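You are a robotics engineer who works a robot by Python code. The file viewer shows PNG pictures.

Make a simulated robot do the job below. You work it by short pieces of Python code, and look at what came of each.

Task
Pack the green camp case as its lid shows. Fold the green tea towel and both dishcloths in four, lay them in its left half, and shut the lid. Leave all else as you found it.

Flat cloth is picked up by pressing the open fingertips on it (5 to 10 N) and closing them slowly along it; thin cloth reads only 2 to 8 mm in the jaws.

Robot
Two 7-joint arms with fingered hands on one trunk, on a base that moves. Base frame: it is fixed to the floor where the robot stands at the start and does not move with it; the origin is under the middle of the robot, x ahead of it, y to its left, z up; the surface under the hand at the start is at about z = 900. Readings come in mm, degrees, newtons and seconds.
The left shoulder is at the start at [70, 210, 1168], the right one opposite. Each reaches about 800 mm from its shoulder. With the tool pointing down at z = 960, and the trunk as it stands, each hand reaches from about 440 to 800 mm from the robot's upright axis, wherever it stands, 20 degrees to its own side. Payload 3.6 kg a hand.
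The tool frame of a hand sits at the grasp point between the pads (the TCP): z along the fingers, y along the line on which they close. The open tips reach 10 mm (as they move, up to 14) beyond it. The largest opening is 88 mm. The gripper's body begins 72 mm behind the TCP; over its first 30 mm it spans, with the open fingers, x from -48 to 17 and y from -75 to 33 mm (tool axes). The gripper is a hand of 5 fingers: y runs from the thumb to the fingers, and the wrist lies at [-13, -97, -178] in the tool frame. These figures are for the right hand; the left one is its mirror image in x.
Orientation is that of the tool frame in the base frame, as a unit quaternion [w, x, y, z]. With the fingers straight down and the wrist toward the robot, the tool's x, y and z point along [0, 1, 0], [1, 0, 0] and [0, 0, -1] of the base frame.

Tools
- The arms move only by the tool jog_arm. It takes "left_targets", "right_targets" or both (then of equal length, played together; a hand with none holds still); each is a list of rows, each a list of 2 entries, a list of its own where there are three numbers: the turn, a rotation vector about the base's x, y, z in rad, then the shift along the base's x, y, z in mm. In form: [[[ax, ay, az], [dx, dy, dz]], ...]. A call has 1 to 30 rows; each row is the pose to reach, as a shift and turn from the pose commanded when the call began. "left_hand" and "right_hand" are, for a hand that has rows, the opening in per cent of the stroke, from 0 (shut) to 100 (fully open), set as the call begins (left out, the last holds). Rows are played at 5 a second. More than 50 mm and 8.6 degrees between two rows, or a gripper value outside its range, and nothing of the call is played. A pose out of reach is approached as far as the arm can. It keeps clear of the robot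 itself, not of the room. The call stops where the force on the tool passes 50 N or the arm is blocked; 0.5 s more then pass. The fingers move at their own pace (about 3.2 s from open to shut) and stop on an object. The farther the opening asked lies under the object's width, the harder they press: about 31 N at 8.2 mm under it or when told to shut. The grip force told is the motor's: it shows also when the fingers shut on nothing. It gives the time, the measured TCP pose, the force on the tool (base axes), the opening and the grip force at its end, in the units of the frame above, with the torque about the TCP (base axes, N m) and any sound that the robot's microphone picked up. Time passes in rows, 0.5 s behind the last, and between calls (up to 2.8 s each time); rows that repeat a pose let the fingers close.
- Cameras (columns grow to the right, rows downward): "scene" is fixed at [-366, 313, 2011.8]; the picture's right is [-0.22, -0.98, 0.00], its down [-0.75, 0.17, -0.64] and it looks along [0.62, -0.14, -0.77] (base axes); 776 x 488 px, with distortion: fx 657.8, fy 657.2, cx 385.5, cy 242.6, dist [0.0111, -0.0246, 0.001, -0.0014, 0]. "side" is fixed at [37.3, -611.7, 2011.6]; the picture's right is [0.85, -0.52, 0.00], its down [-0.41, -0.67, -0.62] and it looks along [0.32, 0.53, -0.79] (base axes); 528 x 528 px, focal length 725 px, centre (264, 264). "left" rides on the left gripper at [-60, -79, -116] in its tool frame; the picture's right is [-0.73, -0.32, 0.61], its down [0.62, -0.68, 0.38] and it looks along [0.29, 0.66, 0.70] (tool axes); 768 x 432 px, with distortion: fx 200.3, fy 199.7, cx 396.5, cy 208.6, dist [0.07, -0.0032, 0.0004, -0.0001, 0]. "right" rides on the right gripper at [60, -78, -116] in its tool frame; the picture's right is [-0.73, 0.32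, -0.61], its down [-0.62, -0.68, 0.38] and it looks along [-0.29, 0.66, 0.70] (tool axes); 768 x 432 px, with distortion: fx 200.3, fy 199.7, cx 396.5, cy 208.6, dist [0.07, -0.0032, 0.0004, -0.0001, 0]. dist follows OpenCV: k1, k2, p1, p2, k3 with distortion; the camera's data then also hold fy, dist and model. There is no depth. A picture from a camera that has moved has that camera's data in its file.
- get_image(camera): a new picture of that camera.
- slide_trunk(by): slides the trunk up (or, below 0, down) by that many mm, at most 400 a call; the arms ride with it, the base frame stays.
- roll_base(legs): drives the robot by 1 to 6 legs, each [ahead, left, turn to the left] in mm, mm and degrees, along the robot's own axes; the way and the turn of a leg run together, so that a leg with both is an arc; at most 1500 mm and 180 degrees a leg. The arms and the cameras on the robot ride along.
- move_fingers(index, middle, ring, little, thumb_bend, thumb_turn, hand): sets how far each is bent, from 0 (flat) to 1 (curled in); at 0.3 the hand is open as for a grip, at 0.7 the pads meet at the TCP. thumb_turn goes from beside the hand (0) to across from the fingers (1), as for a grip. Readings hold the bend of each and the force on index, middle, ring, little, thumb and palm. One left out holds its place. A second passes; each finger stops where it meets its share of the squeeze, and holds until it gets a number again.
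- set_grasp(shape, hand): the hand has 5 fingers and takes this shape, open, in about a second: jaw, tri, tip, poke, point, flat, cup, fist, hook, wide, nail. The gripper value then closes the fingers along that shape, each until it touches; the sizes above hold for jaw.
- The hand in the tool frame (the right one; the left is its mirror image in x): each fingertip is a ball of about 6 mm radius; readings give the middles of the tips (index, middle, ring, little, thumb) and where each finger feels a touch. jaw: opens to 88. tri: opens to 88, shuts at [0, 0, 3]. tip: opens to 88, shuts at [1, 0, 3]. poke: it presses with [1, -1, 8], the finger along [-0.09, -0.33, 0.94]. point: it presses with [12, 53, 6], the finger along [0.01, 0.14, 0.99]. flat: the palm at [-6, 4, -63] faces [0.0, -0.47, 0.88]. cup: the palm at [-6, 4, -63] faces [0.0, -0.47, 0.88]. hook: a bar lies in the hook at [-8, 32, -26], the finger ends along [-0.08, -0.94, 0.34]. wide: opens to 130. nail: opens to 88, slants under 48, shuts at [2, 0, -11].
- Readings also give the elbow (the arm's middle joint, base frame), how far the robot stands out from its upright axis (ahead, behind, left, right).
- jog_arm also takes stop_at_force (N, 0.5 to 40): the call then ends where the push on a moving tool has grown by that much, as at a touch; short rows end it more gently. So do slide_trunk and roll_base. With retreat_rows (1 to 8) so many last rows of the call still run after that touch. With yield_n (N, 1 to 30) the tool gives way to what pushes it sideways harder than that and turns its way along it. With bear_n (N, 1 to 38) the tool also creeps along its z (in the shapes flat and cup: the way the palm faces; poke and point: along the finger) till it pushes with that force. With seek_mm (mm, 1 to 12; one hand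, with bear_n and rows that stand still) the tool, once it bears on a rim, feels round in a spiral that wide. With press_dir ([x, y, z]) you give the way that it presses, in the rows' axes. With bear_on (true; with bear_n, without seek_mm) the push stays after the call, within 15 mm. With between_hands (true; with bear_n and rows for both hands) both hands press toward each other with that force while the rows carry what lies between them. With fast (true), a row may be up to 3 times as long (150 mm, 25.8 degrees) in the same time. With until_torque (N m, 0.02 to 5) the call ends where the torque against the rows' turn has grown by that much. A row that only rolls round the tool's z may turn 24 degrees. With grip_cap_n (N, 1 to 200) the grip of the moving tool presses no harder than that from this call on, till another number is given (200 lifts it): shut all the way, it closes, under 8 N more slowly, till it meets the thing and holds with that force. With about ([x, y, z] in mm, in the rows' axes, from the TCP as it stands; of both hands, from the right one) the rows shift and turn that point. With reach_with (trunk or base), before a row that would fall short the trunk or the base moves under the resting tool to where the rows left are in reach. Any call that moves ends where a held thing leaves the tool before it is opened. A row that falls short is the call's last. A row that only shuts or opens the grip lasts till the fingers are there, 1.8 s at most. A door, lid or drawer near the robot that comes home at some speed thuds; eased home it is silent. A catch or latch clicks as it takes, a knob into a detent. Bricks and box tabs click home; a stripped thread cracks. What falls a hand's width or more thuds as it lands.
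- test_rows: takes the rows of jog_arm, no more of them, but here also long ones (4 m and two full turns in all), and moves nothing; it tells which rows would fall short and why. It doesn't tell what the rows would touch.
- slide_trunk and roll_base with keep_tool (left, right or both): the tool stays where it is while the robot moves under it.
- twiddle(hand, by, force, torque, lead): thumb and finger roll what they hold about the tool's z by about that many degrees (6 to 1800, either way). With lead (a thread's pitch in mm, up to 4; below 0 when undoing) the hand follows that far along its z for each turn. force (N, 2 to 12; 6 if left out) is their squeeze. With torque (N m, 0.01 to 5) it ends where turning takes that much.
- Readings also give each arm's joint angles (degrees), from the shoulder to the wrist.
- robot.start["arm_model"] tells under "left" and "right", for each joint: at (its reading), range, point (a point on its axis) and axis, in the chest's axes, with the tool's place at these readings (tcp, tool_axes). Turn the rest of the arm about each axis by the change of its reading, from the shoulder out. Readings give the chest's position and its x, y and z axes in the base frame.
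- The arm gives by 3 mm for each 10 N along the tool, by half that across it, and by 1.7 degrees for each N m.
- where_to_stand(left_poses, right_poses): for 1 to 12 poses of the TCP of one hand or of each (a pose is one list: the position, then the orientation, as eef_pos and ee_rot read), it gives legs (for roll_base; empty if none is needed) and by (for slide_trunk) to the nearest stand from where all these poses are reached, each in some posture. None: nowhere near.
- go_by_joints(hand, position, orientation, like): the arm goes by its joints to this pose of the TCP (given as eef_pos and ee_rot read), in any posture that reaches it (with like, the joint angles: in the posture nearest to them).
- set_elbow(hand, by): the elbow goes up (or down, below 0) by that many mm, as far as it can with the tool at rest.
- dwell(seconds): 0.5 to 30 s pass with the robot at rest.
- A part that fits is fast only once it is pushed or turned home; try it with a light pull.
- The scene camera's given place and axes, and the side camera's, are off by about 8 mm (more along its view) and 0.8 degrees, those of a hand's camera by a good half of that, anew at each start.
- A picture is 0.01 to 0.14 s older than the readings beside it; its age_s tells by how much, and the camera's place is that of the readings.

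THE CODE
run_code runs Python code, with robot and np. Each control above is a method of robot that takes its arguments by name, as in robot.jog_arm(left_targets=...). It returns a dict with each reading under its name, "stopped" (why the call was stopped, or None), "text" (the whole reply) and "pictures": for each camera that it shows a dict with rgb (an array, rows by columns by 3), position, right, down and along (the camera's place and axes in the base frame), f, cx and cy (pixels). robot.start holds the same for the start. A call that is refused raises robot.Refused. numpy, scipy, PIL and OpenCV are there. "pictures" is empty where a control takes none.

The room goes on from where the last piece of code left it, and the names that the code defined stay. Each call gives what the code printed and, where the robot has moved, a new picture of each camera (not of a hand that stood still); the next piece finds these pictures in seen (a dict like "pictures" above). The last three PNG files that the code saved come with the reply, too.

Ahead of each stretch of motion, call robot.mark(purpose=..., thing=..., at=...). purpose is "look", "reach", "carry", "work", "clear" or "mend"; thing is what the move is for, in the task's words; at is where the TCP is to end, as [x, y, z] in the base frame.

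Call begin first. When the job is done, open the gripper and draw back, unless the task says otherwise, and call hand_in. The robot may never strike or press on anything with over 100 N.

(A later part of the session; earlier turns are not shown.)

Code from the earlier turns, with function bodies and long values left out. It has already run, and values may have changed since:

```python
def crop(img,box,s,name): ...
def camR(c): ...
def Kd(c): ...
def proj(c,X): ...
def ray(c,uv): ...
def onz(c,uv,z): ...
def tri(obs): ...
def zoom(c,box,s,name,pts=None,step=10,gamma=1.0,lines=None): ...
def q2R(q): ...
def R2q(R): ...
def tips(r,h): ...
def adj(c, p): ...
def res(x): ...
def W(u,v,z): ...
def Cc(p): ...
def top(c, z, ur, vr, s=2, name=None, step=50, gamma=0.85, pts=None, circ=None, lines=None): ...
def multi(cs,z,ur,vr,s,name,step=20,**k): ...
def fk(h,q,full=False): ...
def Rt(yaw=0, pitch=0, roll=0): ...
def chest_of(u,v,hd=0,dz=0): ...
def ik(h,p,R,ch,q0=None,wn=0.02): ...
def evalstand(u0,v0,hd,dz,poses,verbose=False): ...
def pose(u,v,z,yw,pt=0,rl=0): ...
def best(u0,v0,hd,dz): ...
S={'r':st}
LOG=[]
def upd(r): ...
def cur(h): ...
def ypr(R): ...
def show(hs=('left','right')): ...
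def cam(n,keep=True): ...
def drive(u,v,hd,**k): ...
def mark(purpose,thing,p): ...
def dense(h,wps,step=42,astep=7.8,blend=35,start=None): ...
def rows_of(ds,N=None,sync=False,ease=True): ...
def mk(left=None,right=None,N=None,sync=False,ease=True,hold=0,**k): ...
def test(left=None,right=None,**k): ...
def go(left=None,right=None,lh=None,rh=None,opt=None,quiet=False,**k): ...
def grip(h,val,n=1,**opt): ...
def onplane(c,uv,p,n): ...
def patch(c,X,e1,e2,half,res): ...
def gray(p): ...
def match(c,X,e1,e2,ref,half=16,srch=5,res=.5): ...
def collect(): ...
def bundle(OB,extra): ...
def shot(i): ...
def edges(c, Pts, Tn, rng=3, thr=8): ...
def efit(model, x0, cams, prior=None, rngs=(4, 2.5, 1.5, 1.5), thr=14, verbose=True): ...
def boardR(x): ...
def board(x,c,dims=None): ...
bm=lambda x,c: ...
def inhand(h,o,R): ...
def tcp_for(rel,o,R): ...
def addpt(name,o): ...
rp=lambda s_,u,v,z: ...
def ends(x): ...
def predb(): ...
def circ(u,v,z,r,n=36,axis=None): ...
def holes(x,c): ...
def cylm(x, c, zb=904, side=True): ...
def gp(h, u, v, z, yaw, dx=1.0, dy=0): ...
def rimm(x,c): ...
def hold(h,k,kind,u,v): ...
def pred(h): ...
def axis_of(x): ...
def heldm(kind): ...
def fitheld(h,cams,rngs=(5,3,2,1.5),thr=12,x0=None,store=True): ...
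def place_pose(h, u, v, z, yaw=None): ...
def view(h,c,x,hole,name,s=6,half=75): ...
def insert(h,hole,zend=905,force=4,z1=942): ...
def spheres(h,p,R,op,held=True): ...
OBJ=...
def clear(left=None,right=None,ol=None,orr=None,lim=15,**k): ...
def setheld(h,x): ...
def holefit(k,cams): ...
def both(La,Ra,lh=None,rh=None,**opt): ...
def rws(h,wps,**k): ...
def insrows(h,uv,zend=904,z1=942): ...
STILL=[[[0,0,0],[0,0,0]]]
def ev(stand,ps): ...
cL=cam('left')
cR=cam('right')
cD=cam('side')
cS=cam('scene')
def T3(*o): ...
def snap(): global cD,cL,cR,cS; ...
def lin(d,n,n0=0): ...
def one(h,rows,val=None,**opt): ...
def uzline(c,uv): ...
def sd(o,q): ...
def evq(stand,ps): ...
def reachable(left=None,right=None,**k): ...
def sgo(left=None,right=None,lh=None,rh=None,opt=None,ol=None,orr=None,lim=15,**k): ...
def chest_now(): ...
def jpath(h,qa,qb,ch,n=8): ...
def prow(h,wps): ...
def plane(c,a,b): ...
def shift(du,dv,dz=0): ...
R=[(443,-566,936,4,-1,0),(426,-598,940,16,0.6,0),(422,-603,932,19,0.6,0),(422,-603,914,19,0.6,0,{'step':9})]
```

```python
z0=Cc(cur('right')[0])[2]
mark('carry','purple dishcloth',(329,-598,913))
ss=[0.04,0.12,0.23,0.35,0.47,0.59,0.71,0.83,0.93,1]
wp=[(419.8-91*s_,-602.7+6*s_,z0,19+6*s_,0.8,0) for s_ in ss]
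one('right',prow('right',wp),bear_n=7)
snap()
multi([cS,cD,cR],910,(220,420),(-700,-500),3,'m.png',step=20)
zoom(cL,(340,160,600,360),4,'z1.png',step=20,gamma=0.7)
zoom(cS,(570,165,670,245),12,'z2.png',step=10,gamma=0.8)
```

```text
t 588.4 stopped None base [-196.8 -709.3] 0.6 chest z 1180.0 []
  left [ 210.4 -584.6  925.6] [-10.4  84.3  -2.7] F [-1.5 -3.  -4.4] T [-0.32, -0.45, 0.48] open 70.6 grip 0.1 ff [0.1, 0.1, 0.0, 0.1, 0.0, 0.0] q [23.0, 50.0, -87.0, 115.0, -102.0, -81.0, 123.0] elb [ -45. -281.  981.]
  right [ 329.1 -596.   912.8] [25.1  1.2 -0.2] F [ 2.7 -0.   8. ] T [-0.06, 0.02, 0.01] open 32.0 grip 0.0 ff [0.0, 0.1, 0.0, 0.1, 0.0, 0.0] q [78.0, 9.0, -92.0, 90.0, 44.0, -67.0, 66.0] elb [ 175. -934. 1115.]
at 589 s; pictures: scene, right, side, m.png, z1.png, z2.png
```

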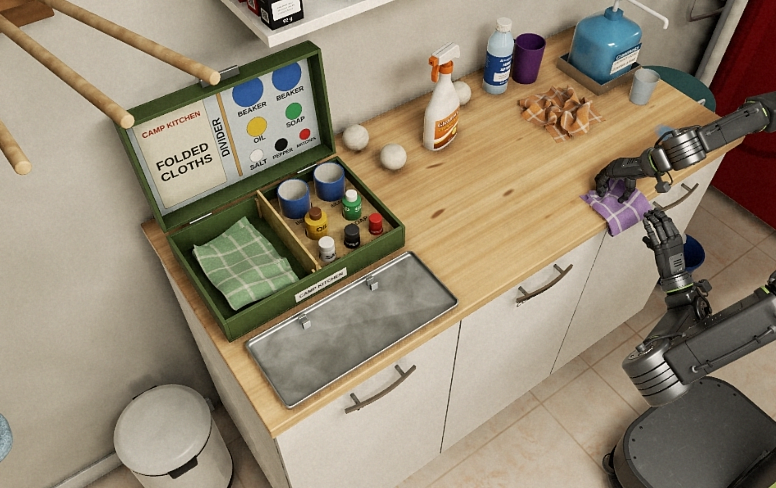

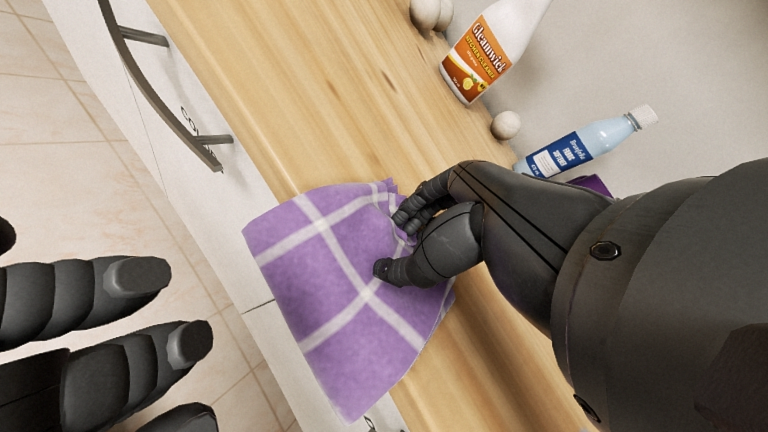

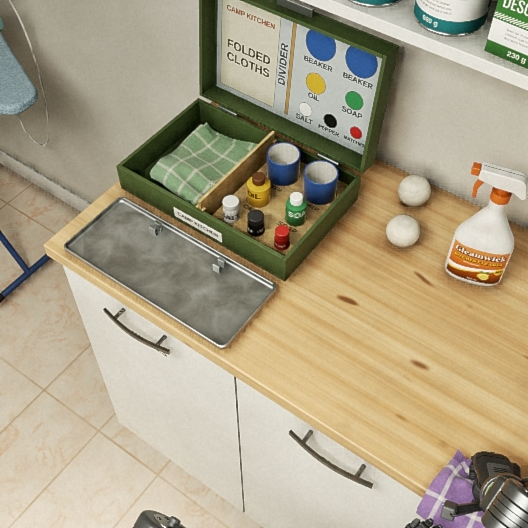

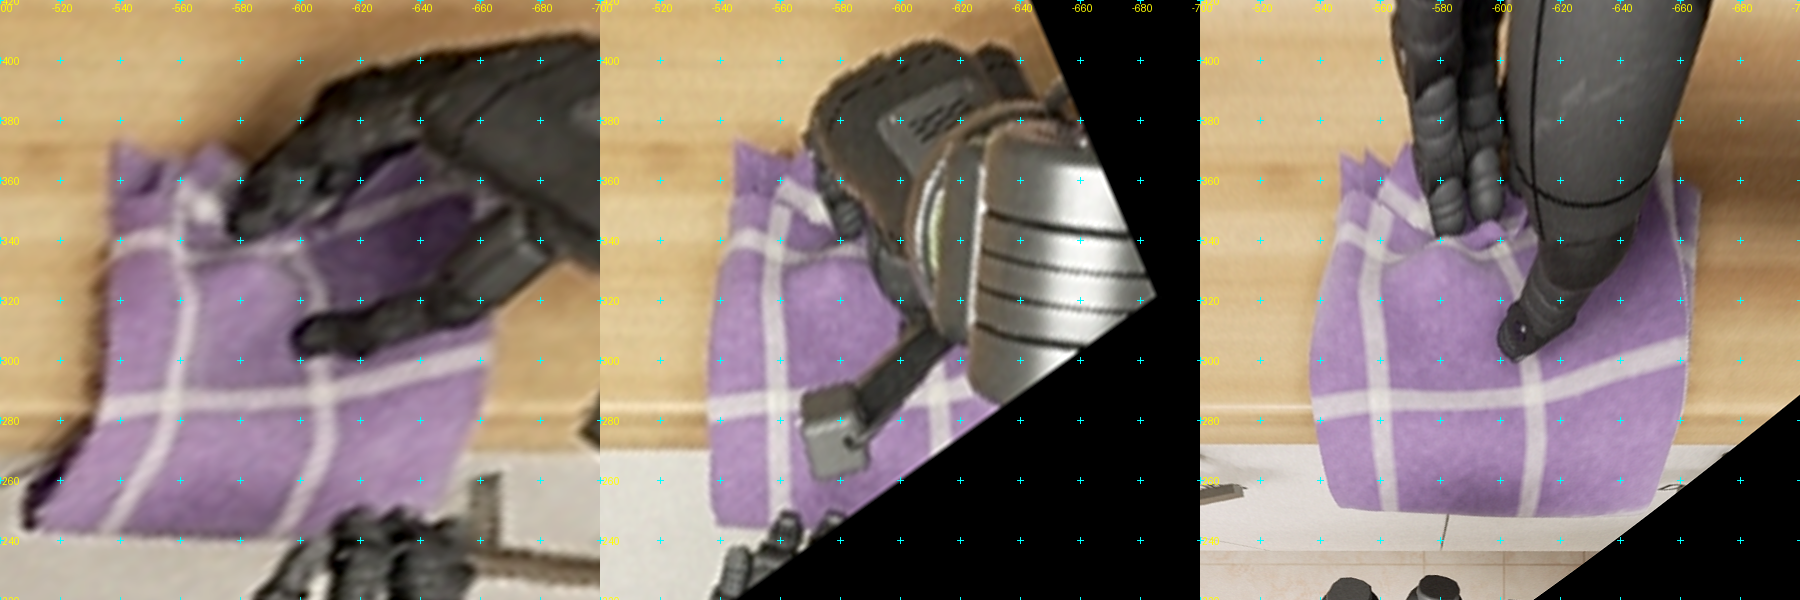

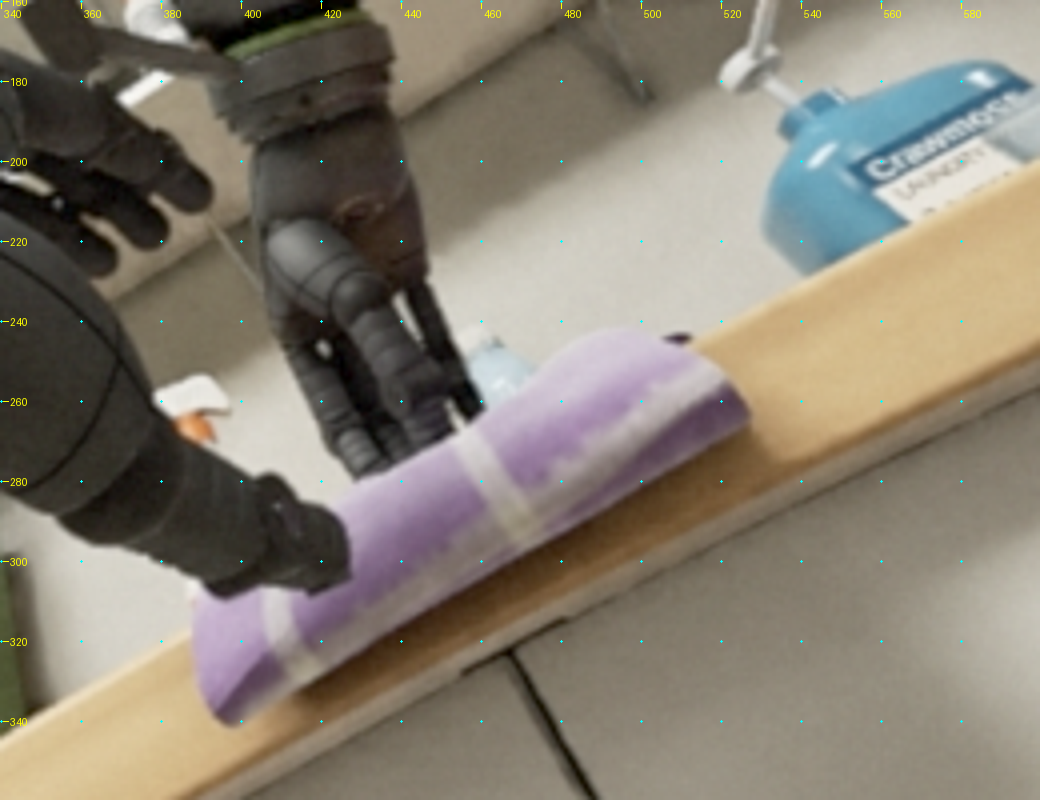

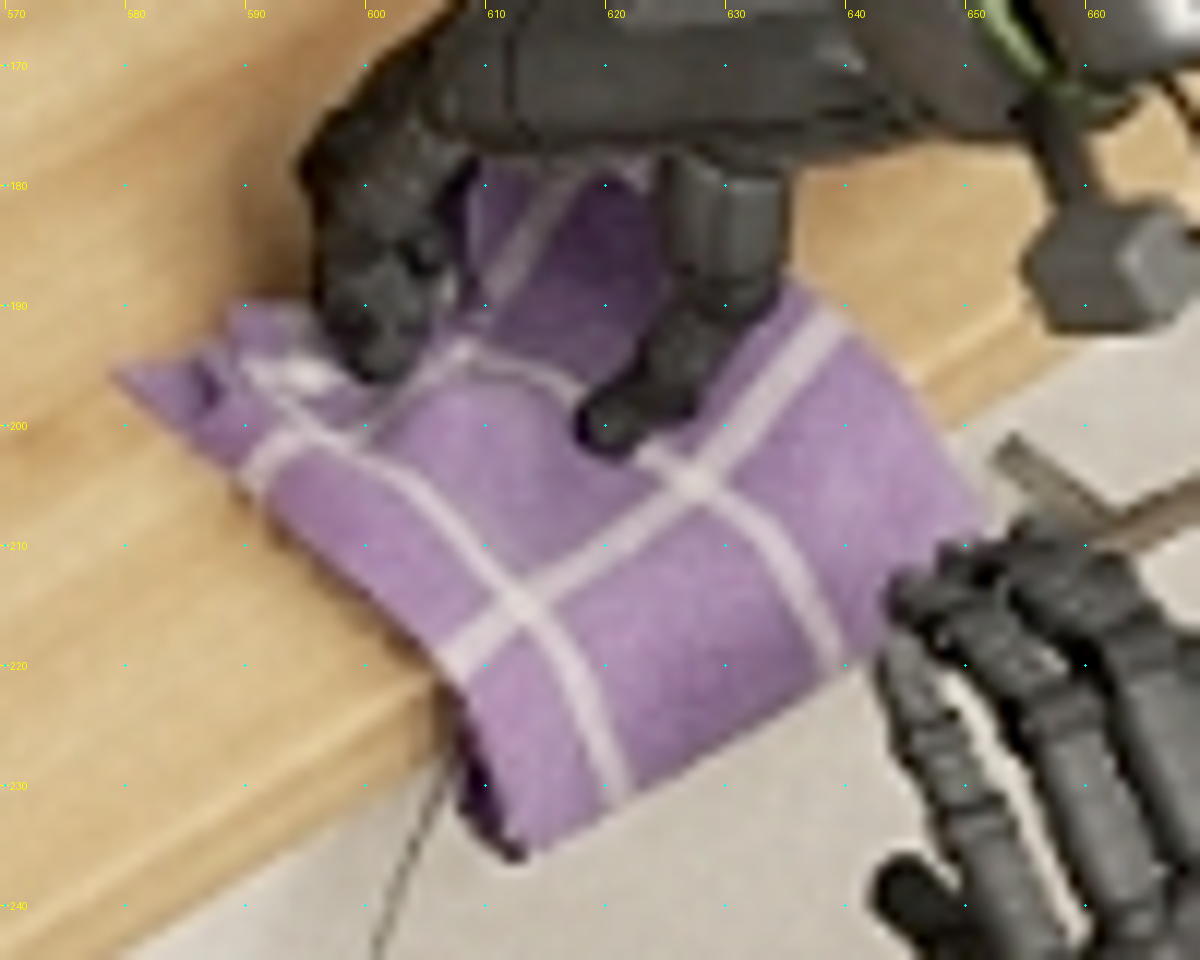

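```python
T3((cL,(468,290)),(cS,(638.8,220.5)))
T3((cL,(415,326)),(cS,(621.5,231.8)))
T3((cL,(396,340)),(cS,(612.5,236.3)))
T3((cL,(526,264)),(cR,(348,423)))
import textwrap
print(OBJ.keys() if isinstance(OBJ,dict) else OBJ)
```

```text
[ 253.6 -615.1  880.7] [3.1, 1.1]
[ 254.8 -561.7  876.6] [2.2, 0.7]
[ 259.1 -539.1  874.2] [0.1, 0.0]
[ 257.8 -664.3  877.9] [3.2, 5.9]
dict_keys(['div', 'wF', 'wB', 'wR', 'wL', 'lidR', 'lidL', 'lid', 'oil', 'oilcap', 'spray', 'ball2', 'ball1', 'bkL', 'soap', 'soapcap', 'salt', 'pep', 'bkR', 'match', 'shelf', 'cup', 'disp', 'soft', 'mug'])
at 589 s; pictures: none, as the robot has not moved
```

```python
mark('reach','purple dishcloth',(272,-603,940))
R=[(333,-600,945,25,1,0),(345,-680,990,27,3,0),(330,-790,1000,30,6,0),(320,-830,1000,32,8,0),(315,-840,1000,33,8,0),(315,-840,1000,33,8,0)]
L=[(214,-590,918,-11,86,0),(228,-600,903,-10,88,0),(274,-603,901,-10,88,0),(267,-603,921,-10,88,0,{'step':8}),(267,-603,937,-10,88,0,{'step':8}),(272,-603,940,-10,88,0,{'step':8})]
sgo(left=L,right=R,sync=True,blend=3)
snap()
zoom(cL,(300,160,600,380),4,'z1.png',step=20,gamma=0.7)
zoom(cS,(570,165,670,245),12,'z2.png',step=10,gamma=0.8)
print(Cc(tips(S['r'],'left')))
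```

```text
13 rows; hands apart 40 {}
every row is in reach
t 592.7 stopped None base [-196.8 -709.3] 0.6 chest z 1180.1 []
  left [ 272.  -602.5  939.9] [-10.3  87.8   0.2] F [-1.4 -3.4 -5.1] T [-0.36, -0.53, 0.51] open 70.6 grip 0.0 ff [0.0, 0.0, 0.0, 0.0, 0.0, 0.0] q [13.0, 39.0, -63.0, 107.0, -108.0, -66.0, 126.0] elb [ -60. -325.  936.]
  right [ 314.7 -841.   996.5] [32.9  7.8  0.3] F [-0.4  0.2  0.1] T [-0.02, -0.01, -0.05] open 30.8 grip 0.0 ff [0.0, 0.0, 0.0, 0.0, 0.0, 0.0] q [82.0, 58.0, -85.0, 121.0, 60.0, -53.0, 39.0] elb [   61. -1164.  1158.]
[[ 276.4 -608.3  980.5]
 [ 277.7 -594.1  981. ]
 [ 277.8 -580.2  980.9]
 [ 268.  -565.4  980. ]
 [ 274.  -602.2  897.3]]
at 593 s; pictures: scene, right, left, side, z1.png, z2.png
```

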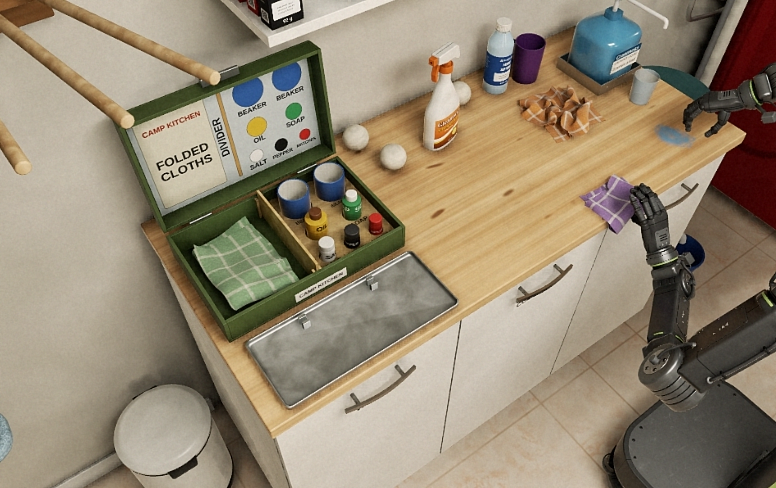

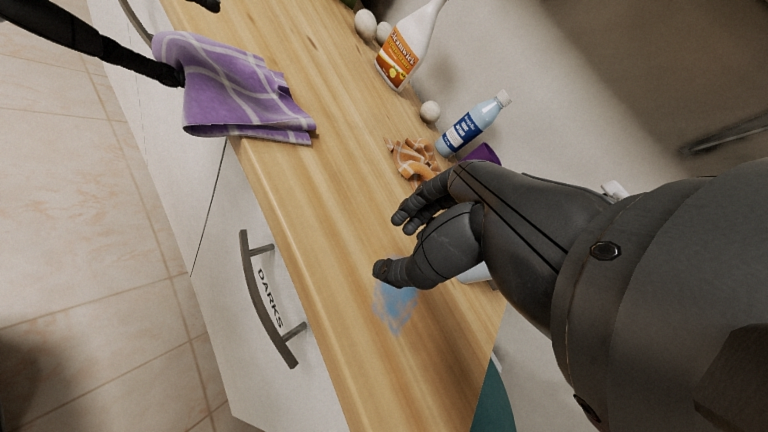

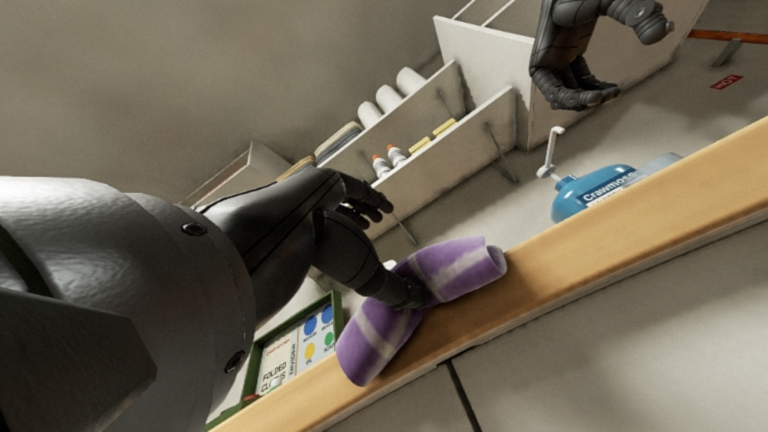

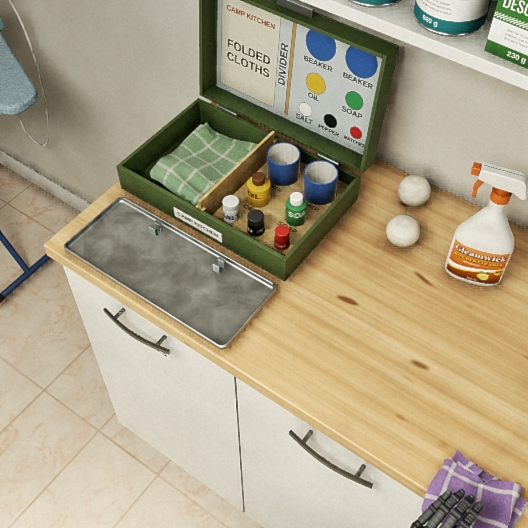

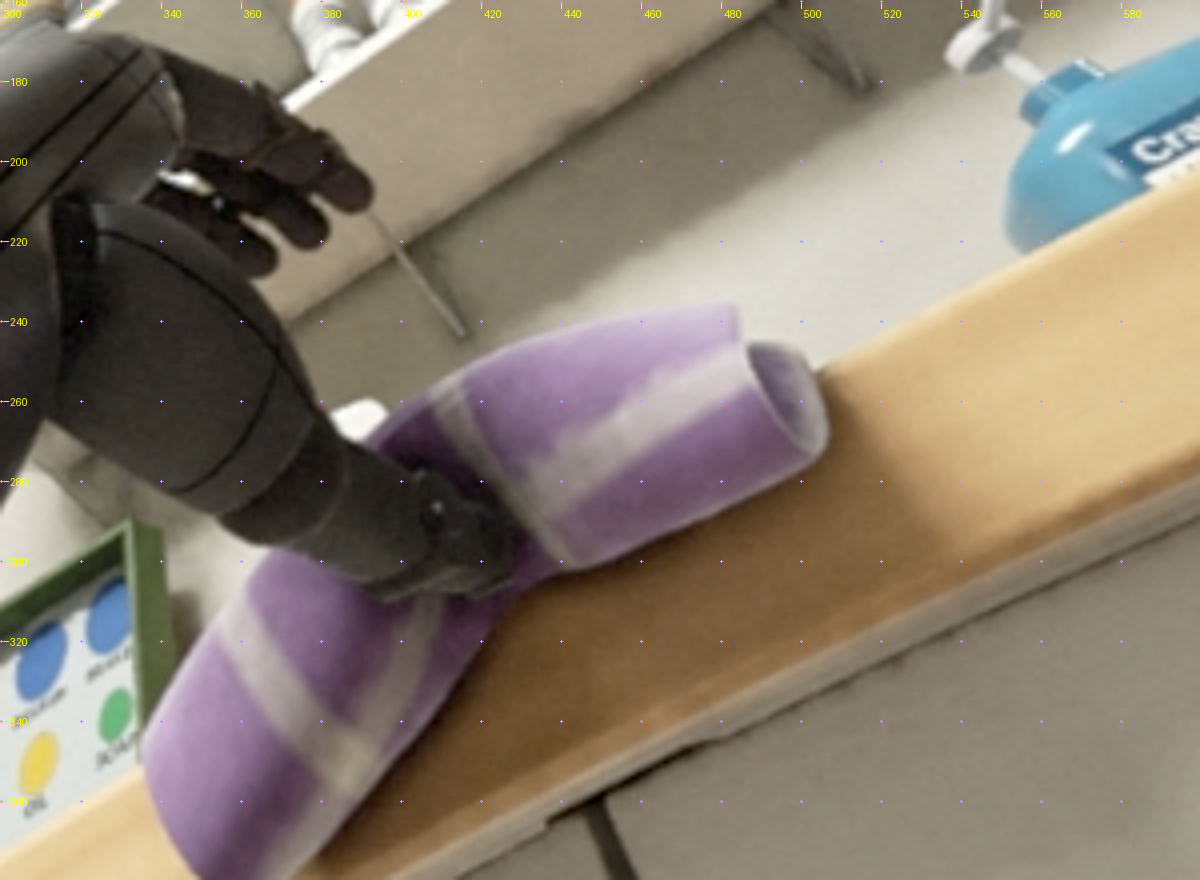

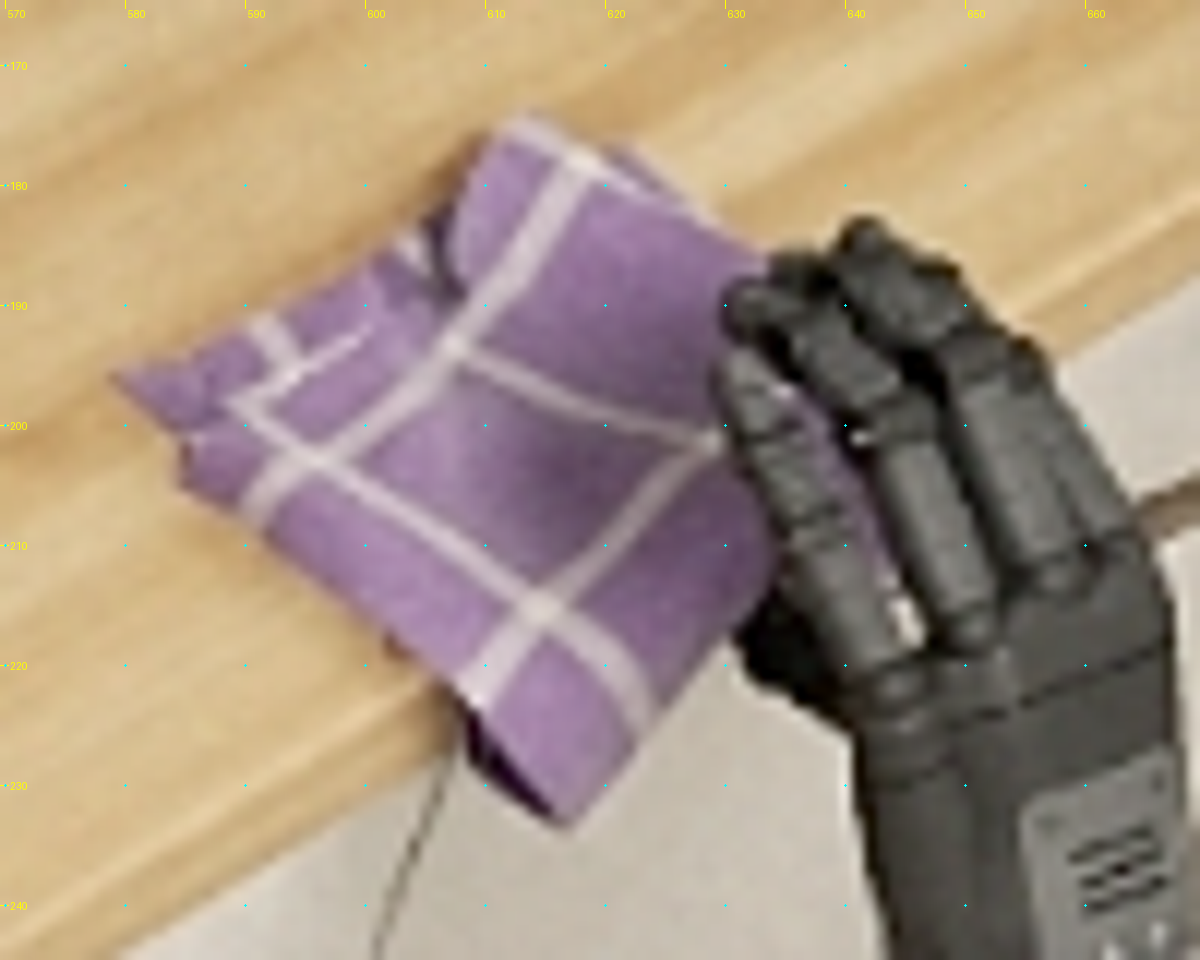

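```python
zoom(cR,(130,10,330,160),7,'z1.png',step=10,gamma=0.7)
T3((cL,(434,283)),(cR,(184,92)))
T3((cL,(484,240)),(cR,(184,128)))
```

```text
[ 261.8 -618.3  897. ] [0.9, 0.8]
[ 250.3 -658.3  897.6] [5.7, 3.7]
at 593 s; pictures: z1.png
```

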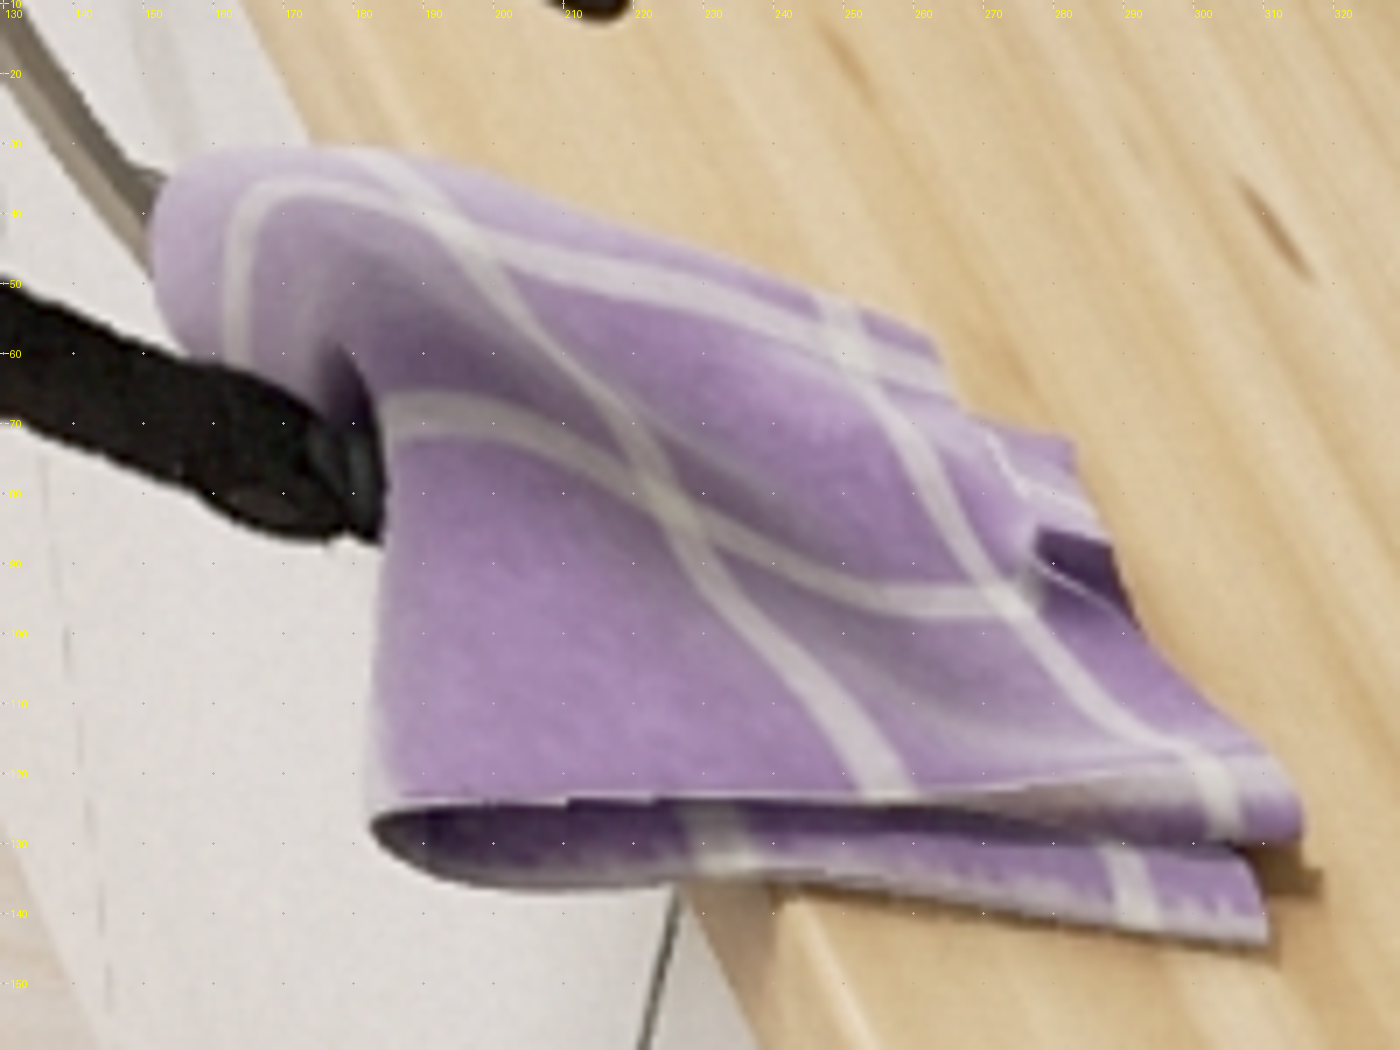

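```python
mark('mend','purple dishcloth',(277,-603,896))
sgo(left=[(246,-603,936,-10,88,0),(240,-603,898,-10,88,0),(277,-603,896,-10,88,0,{'step':10})],step=14,blend=4)
snap()
zoom(cL,(300,160,600,380),4,'z1.png',step=20,gamma=0.7)
zoom(cR,(110,0,330,170),6,'z2.png',step=10,gamma=0.7)
print(Cc(tips(S['r'],'left')))
```

```text
10 rows; hands apart 207 {}
every row is in reach
t 595.2 stopped None base [-196.8 -709.3] 0.6 chest z 1180.6 []
  left [ 277.  -603.5  895.4] [-10.3  87.8   0.2] F [-1.8 -3.6 -4.6] T [-0.36, -0.46, 0.56] open 70.6 grip 0.0 ff [0.0, 0.0, 0.1, 0.0, 0.0, 0.1] q [9.0, 33.0, -59.0, 96.0, -117.0, -66.0, 135.0] elb [ -75. -351.  917.]
[[ 281.4 -609.4  936. ]
 [ 282.8 -595.1  936.5]
 [ 282.9 -581.2  936.4]
 [ 273.1 -566.5  935.5]
 [ 279.1 -603.3  852.8]]
at 595 s; pictures: scene, left, side, z1.png, z2.png
```

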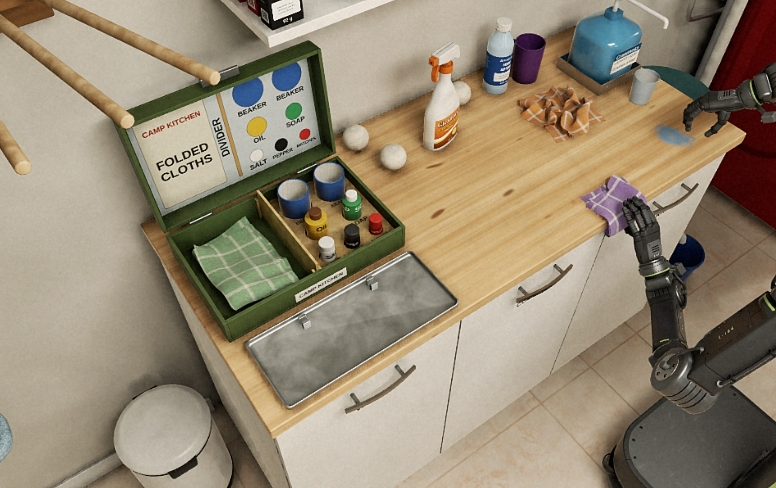

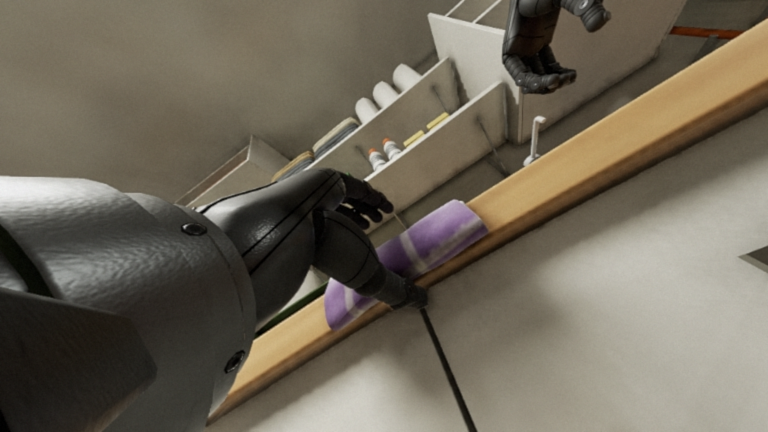

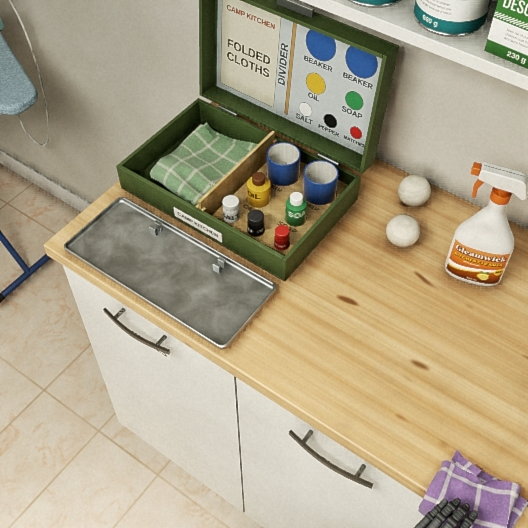

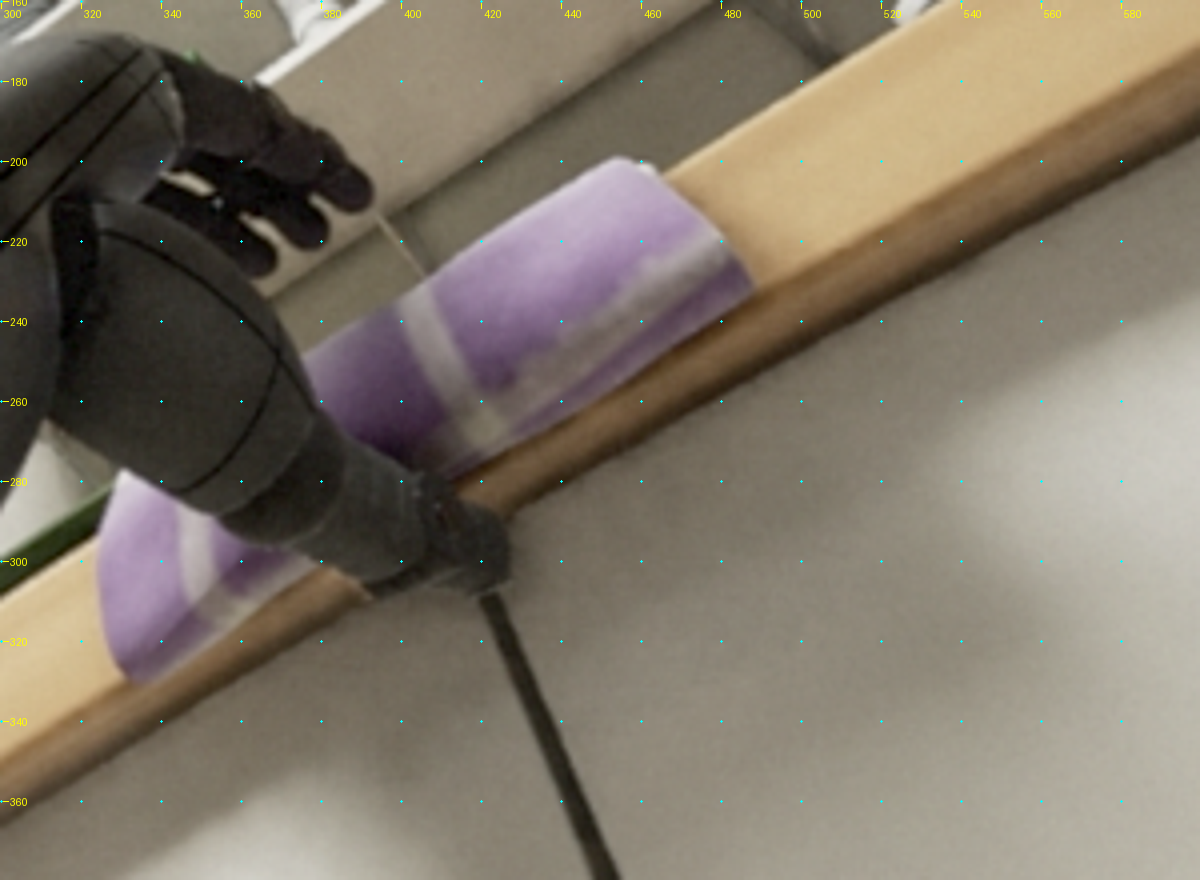

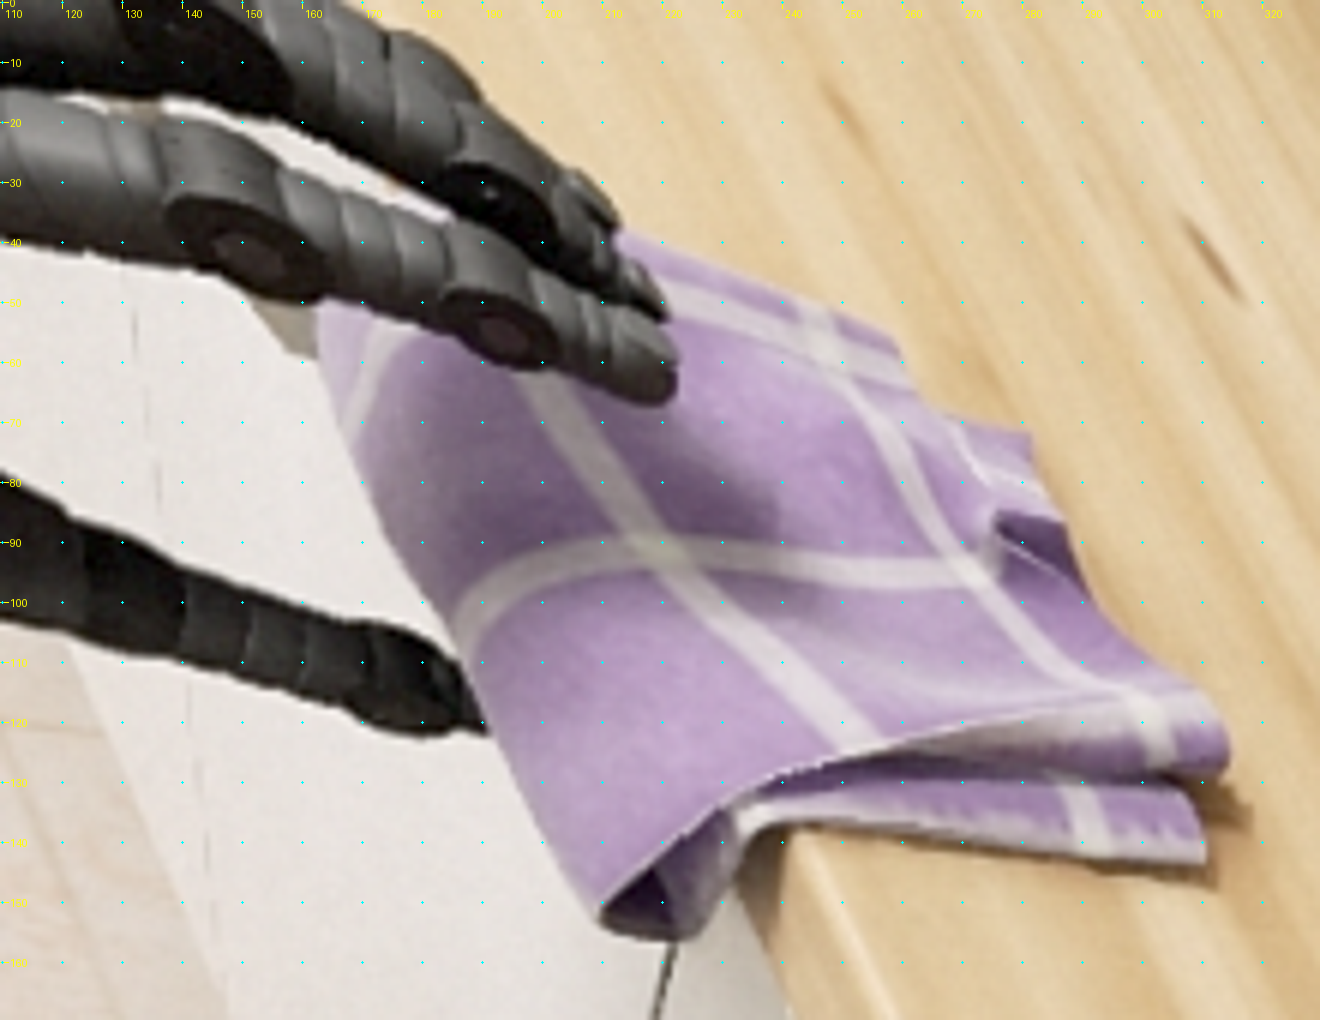

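```python
mark('mend','purple dishcloth',(324,-603,913))
R=[(335,-720,985,55,3,0),(326,-615,960,78,1,0),(324,-603,940,80,1,0),(324,-603,914,80,1,0,{'step':10})]
sgo(right=R,rh=65,step=26,blend=5)
if S['r']['stopped'] is None: one('right',STILL*4,bear_n=7)
snap()
multi([cS,cD,cR],910,(220,420),(-700,-500),3,'m.png',step=20)
print(Cc(tips(S['r'],'right')))
```

```text
14 rows; hands apart 28 {}
every row is in reach
t 599.4 stopped None base [-196.8 -709.3] 0.6 chest z 1178.4 []
  right [ 324.  -601.8  913.9] [79.8  0.9  0.2] F [-0.1 -0.4  1.9] T [-0.01, 0.0, 0.01] open 33.9 grip 1.3 ff [0.0, 0.0, 0.1, 0.0, 0.0, 0.0] q [77.0, 13.0, -88.0, 78.0, 89.0, -50.0, -18.0] elb [ 173. -957. 1112.]
t 600.5 stopped None base [-196.8 -709.3] 0.6 chest z 1178.5 []
  left [ 276.8 -602.5  895.6] [-7.3 87.8 -2.7] F [-1.4 -3.9 -4.3] T [-0.36, -0.45, 0.57] open 70.6 grip 0.0 ff [0.0, 0.0, 0.0, 0.0, 0.0, 0.0] q [9.0, 34.0, -58.0, 97.0, -116.0, -66.0, 134.0] elb [ -75. -350.  915.]
  right [ 323.9 -602.1  912.8] [79.8  1.1  0.1] F [-0.6 -0.3  5.9] T [0.09, -0.13, -0.06] open 28.9 grip 0.3 ff [0.1, 0.0, 0.1, 0.0, 0.0, 0.0] q [77.0, 13.0, -88.0, 78.0, 89.0, -50.0, -18.0] elb [ 173. -958. 1111.]
[[ 321.9 -581.9  910.3]
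 [ 336.1 -584.4  909.1]
 [ 348.9 -592.7  913.4]
 [ 361.2 -592.9  922.6]
 [ 318.9 -624.   910.7]]
at 601 s; pictures: scene, right, side, m.png
```

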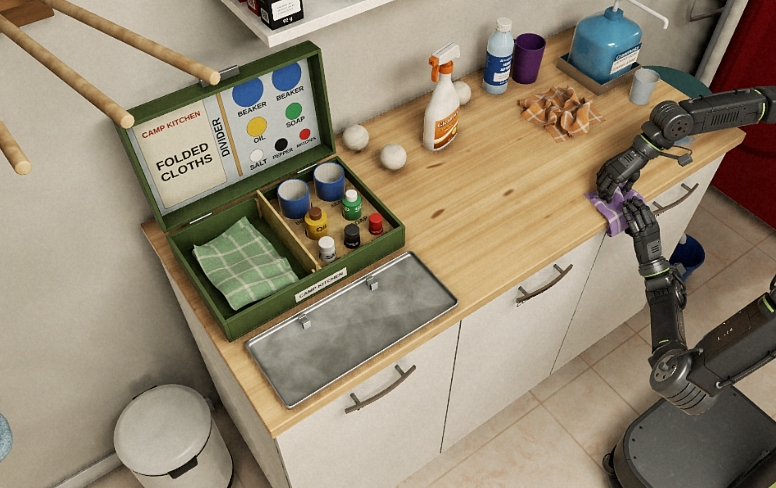

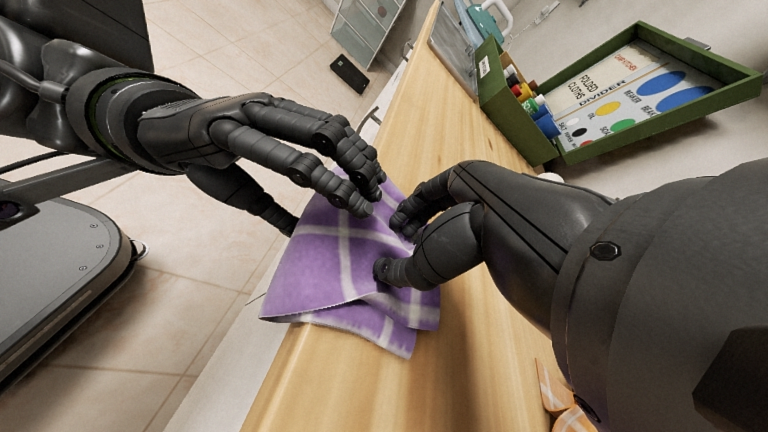

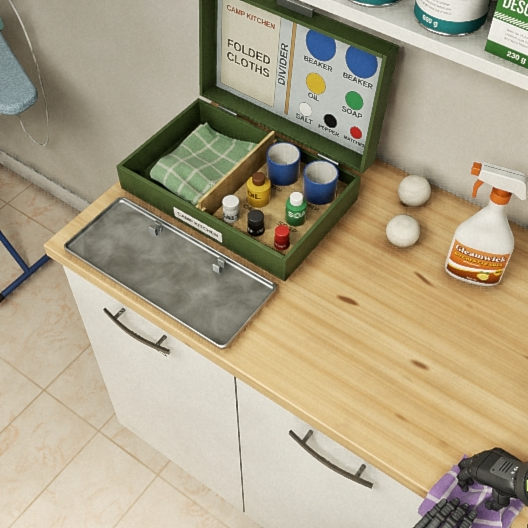

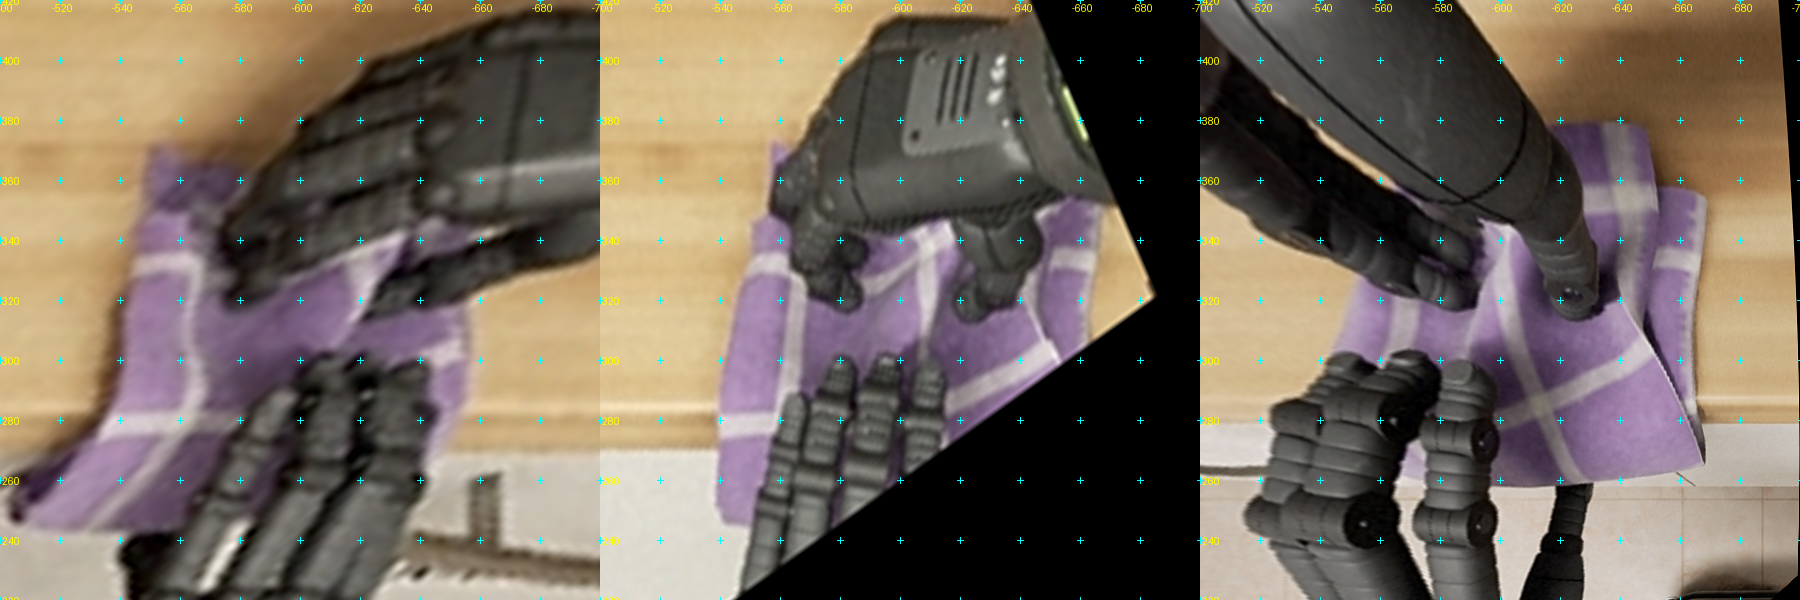

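```python
for r_ in LOG[-3:]:
    print('\n'.join(l for l in r_['text'].split('\n') if not l.startswith('left') and not l.startswith('chest')))
    print('----')
zoom(cR,(240,140,460,380),5,'z1.png',step=20,gamma=0.7)
```

```text
time: 595.2
right_eef_pos: [613.8, -655.5, 996.9]
right_ee_rot: [0.018, 0.296, 0.953, 0.066]
right_force: [-0.2, 0.0, 0.2]
right_ft_torque: [-0.02, -0.01, -0.05]
right_opening: 30.8
right_gripper_force: 0.1
right_shape: jaw
right_bend: [0.56, 0.55, 0.56, 0.56, 0.57, 1.0]
right_finger forces: [0.0, 0.0, 0.0, 0.0, 0.0, 0.0]
right_fingertips: [[5.5, 22.2, 3.7], [-9.2, 22.2, 3.4], [-23.4, 22.5, -0.3], [-36.2, 23.6, -11.1], [0.0, -23.6, 2.9]]
right_joint angles: [82.3, 58.3, -84.8, 121.1, 59.6, -53.1, 39.0]
right_elbow: [504.0, -1051.0, 1158.0]
trunk travel left (down, up): [-716.0, 224.0]
robot x, y, heading: [90.9, -730.5, 23.2]
stands out: [560.0, 270.0, 440.0, 520.0]
----
time: 599.4
right_eef_pos: [530.4, -431.1, 913.9]
right_ee_rot: [-0.003, -0.108, 0.994, 0.008]
right_force: [0.1, -0.4, 1.9]
right_ft_torque: [-0.01, 0.0, 0.01]
right_opening: 33.9
right_gripper_force: 1.3
right_shape: jaw
right_bend: [0.55, 0.54, 0.59, 0.59, 0.55, 1.0]
right_finger forces: [0.0, 0.0, 0.1, 0.0, 0.0, 0.0]
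right_fingertips: [[4.4, 23.7, 2.9], [-8.9, 23.8, 3.6], [-23.6, 18.9, 0.0], [-35.6, 19.8, -10.0], [-0.6, -24.2, 3.9]]
right_joint angles: [77.2, 12.9, -87.5, 78.4, 88.8, -50.4, -17.8]
right_elbow: [528.0, -817.0, 1112.0]
right joints allow a turn about the tool's z of: [130.0, -50.0]
trunk travel left (down, up): [-716.0, 224.0]
robot x, y, heading: [90.9, -730.5, 23.2]
stands out: [580.0, 270.0, 440.0, 310.0]
----
time: 600.5
right_eef_pos: [530.4, -431.4, 912.8]
right_ee_rot: [-0.002, -0.108, 0.994, 0.009]
right_force: [-0.4, -0.5, 5.9]
right_mean force: [-0.26, -0.51, 4.06]
right_ft_torque: [0.13, -0.09, -0.06]
right_opening: 28.9
right_gripper_force: 0.3
right_shape: jaw
right_bend: [0.58, 0.57, 0.63, 0.63, 0.55, 1.0]
right_finger forces: [0.1, 0.0, 0.1, 0.0, 0.0, 0.0]
right_fingertips: [[5.5, 19.5, 2.9], [-8.9, 19.5, 4.0], [-23.0, 13.7, -0.4], [-35.1, 15.8, -9.6], [1.0, -22.5, 1.7]]
right_joint angles: [77.0, 12.9, -87.5, 78.4, 88.6, -50.3, -18.0]
right_elbow: [528.0, -818.0, 1111.0]
right joints allow a turn about the tool's z of: [130.0, -50.0]
trunk travel left (down, up): [-716.0, 224.0]
robot x, y, heading: [90.9, -730.5, 23.2]
stands out: [580.0, 270.0, 440.0, 310.0]
----
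at 601 s; pictures: z1.png
```

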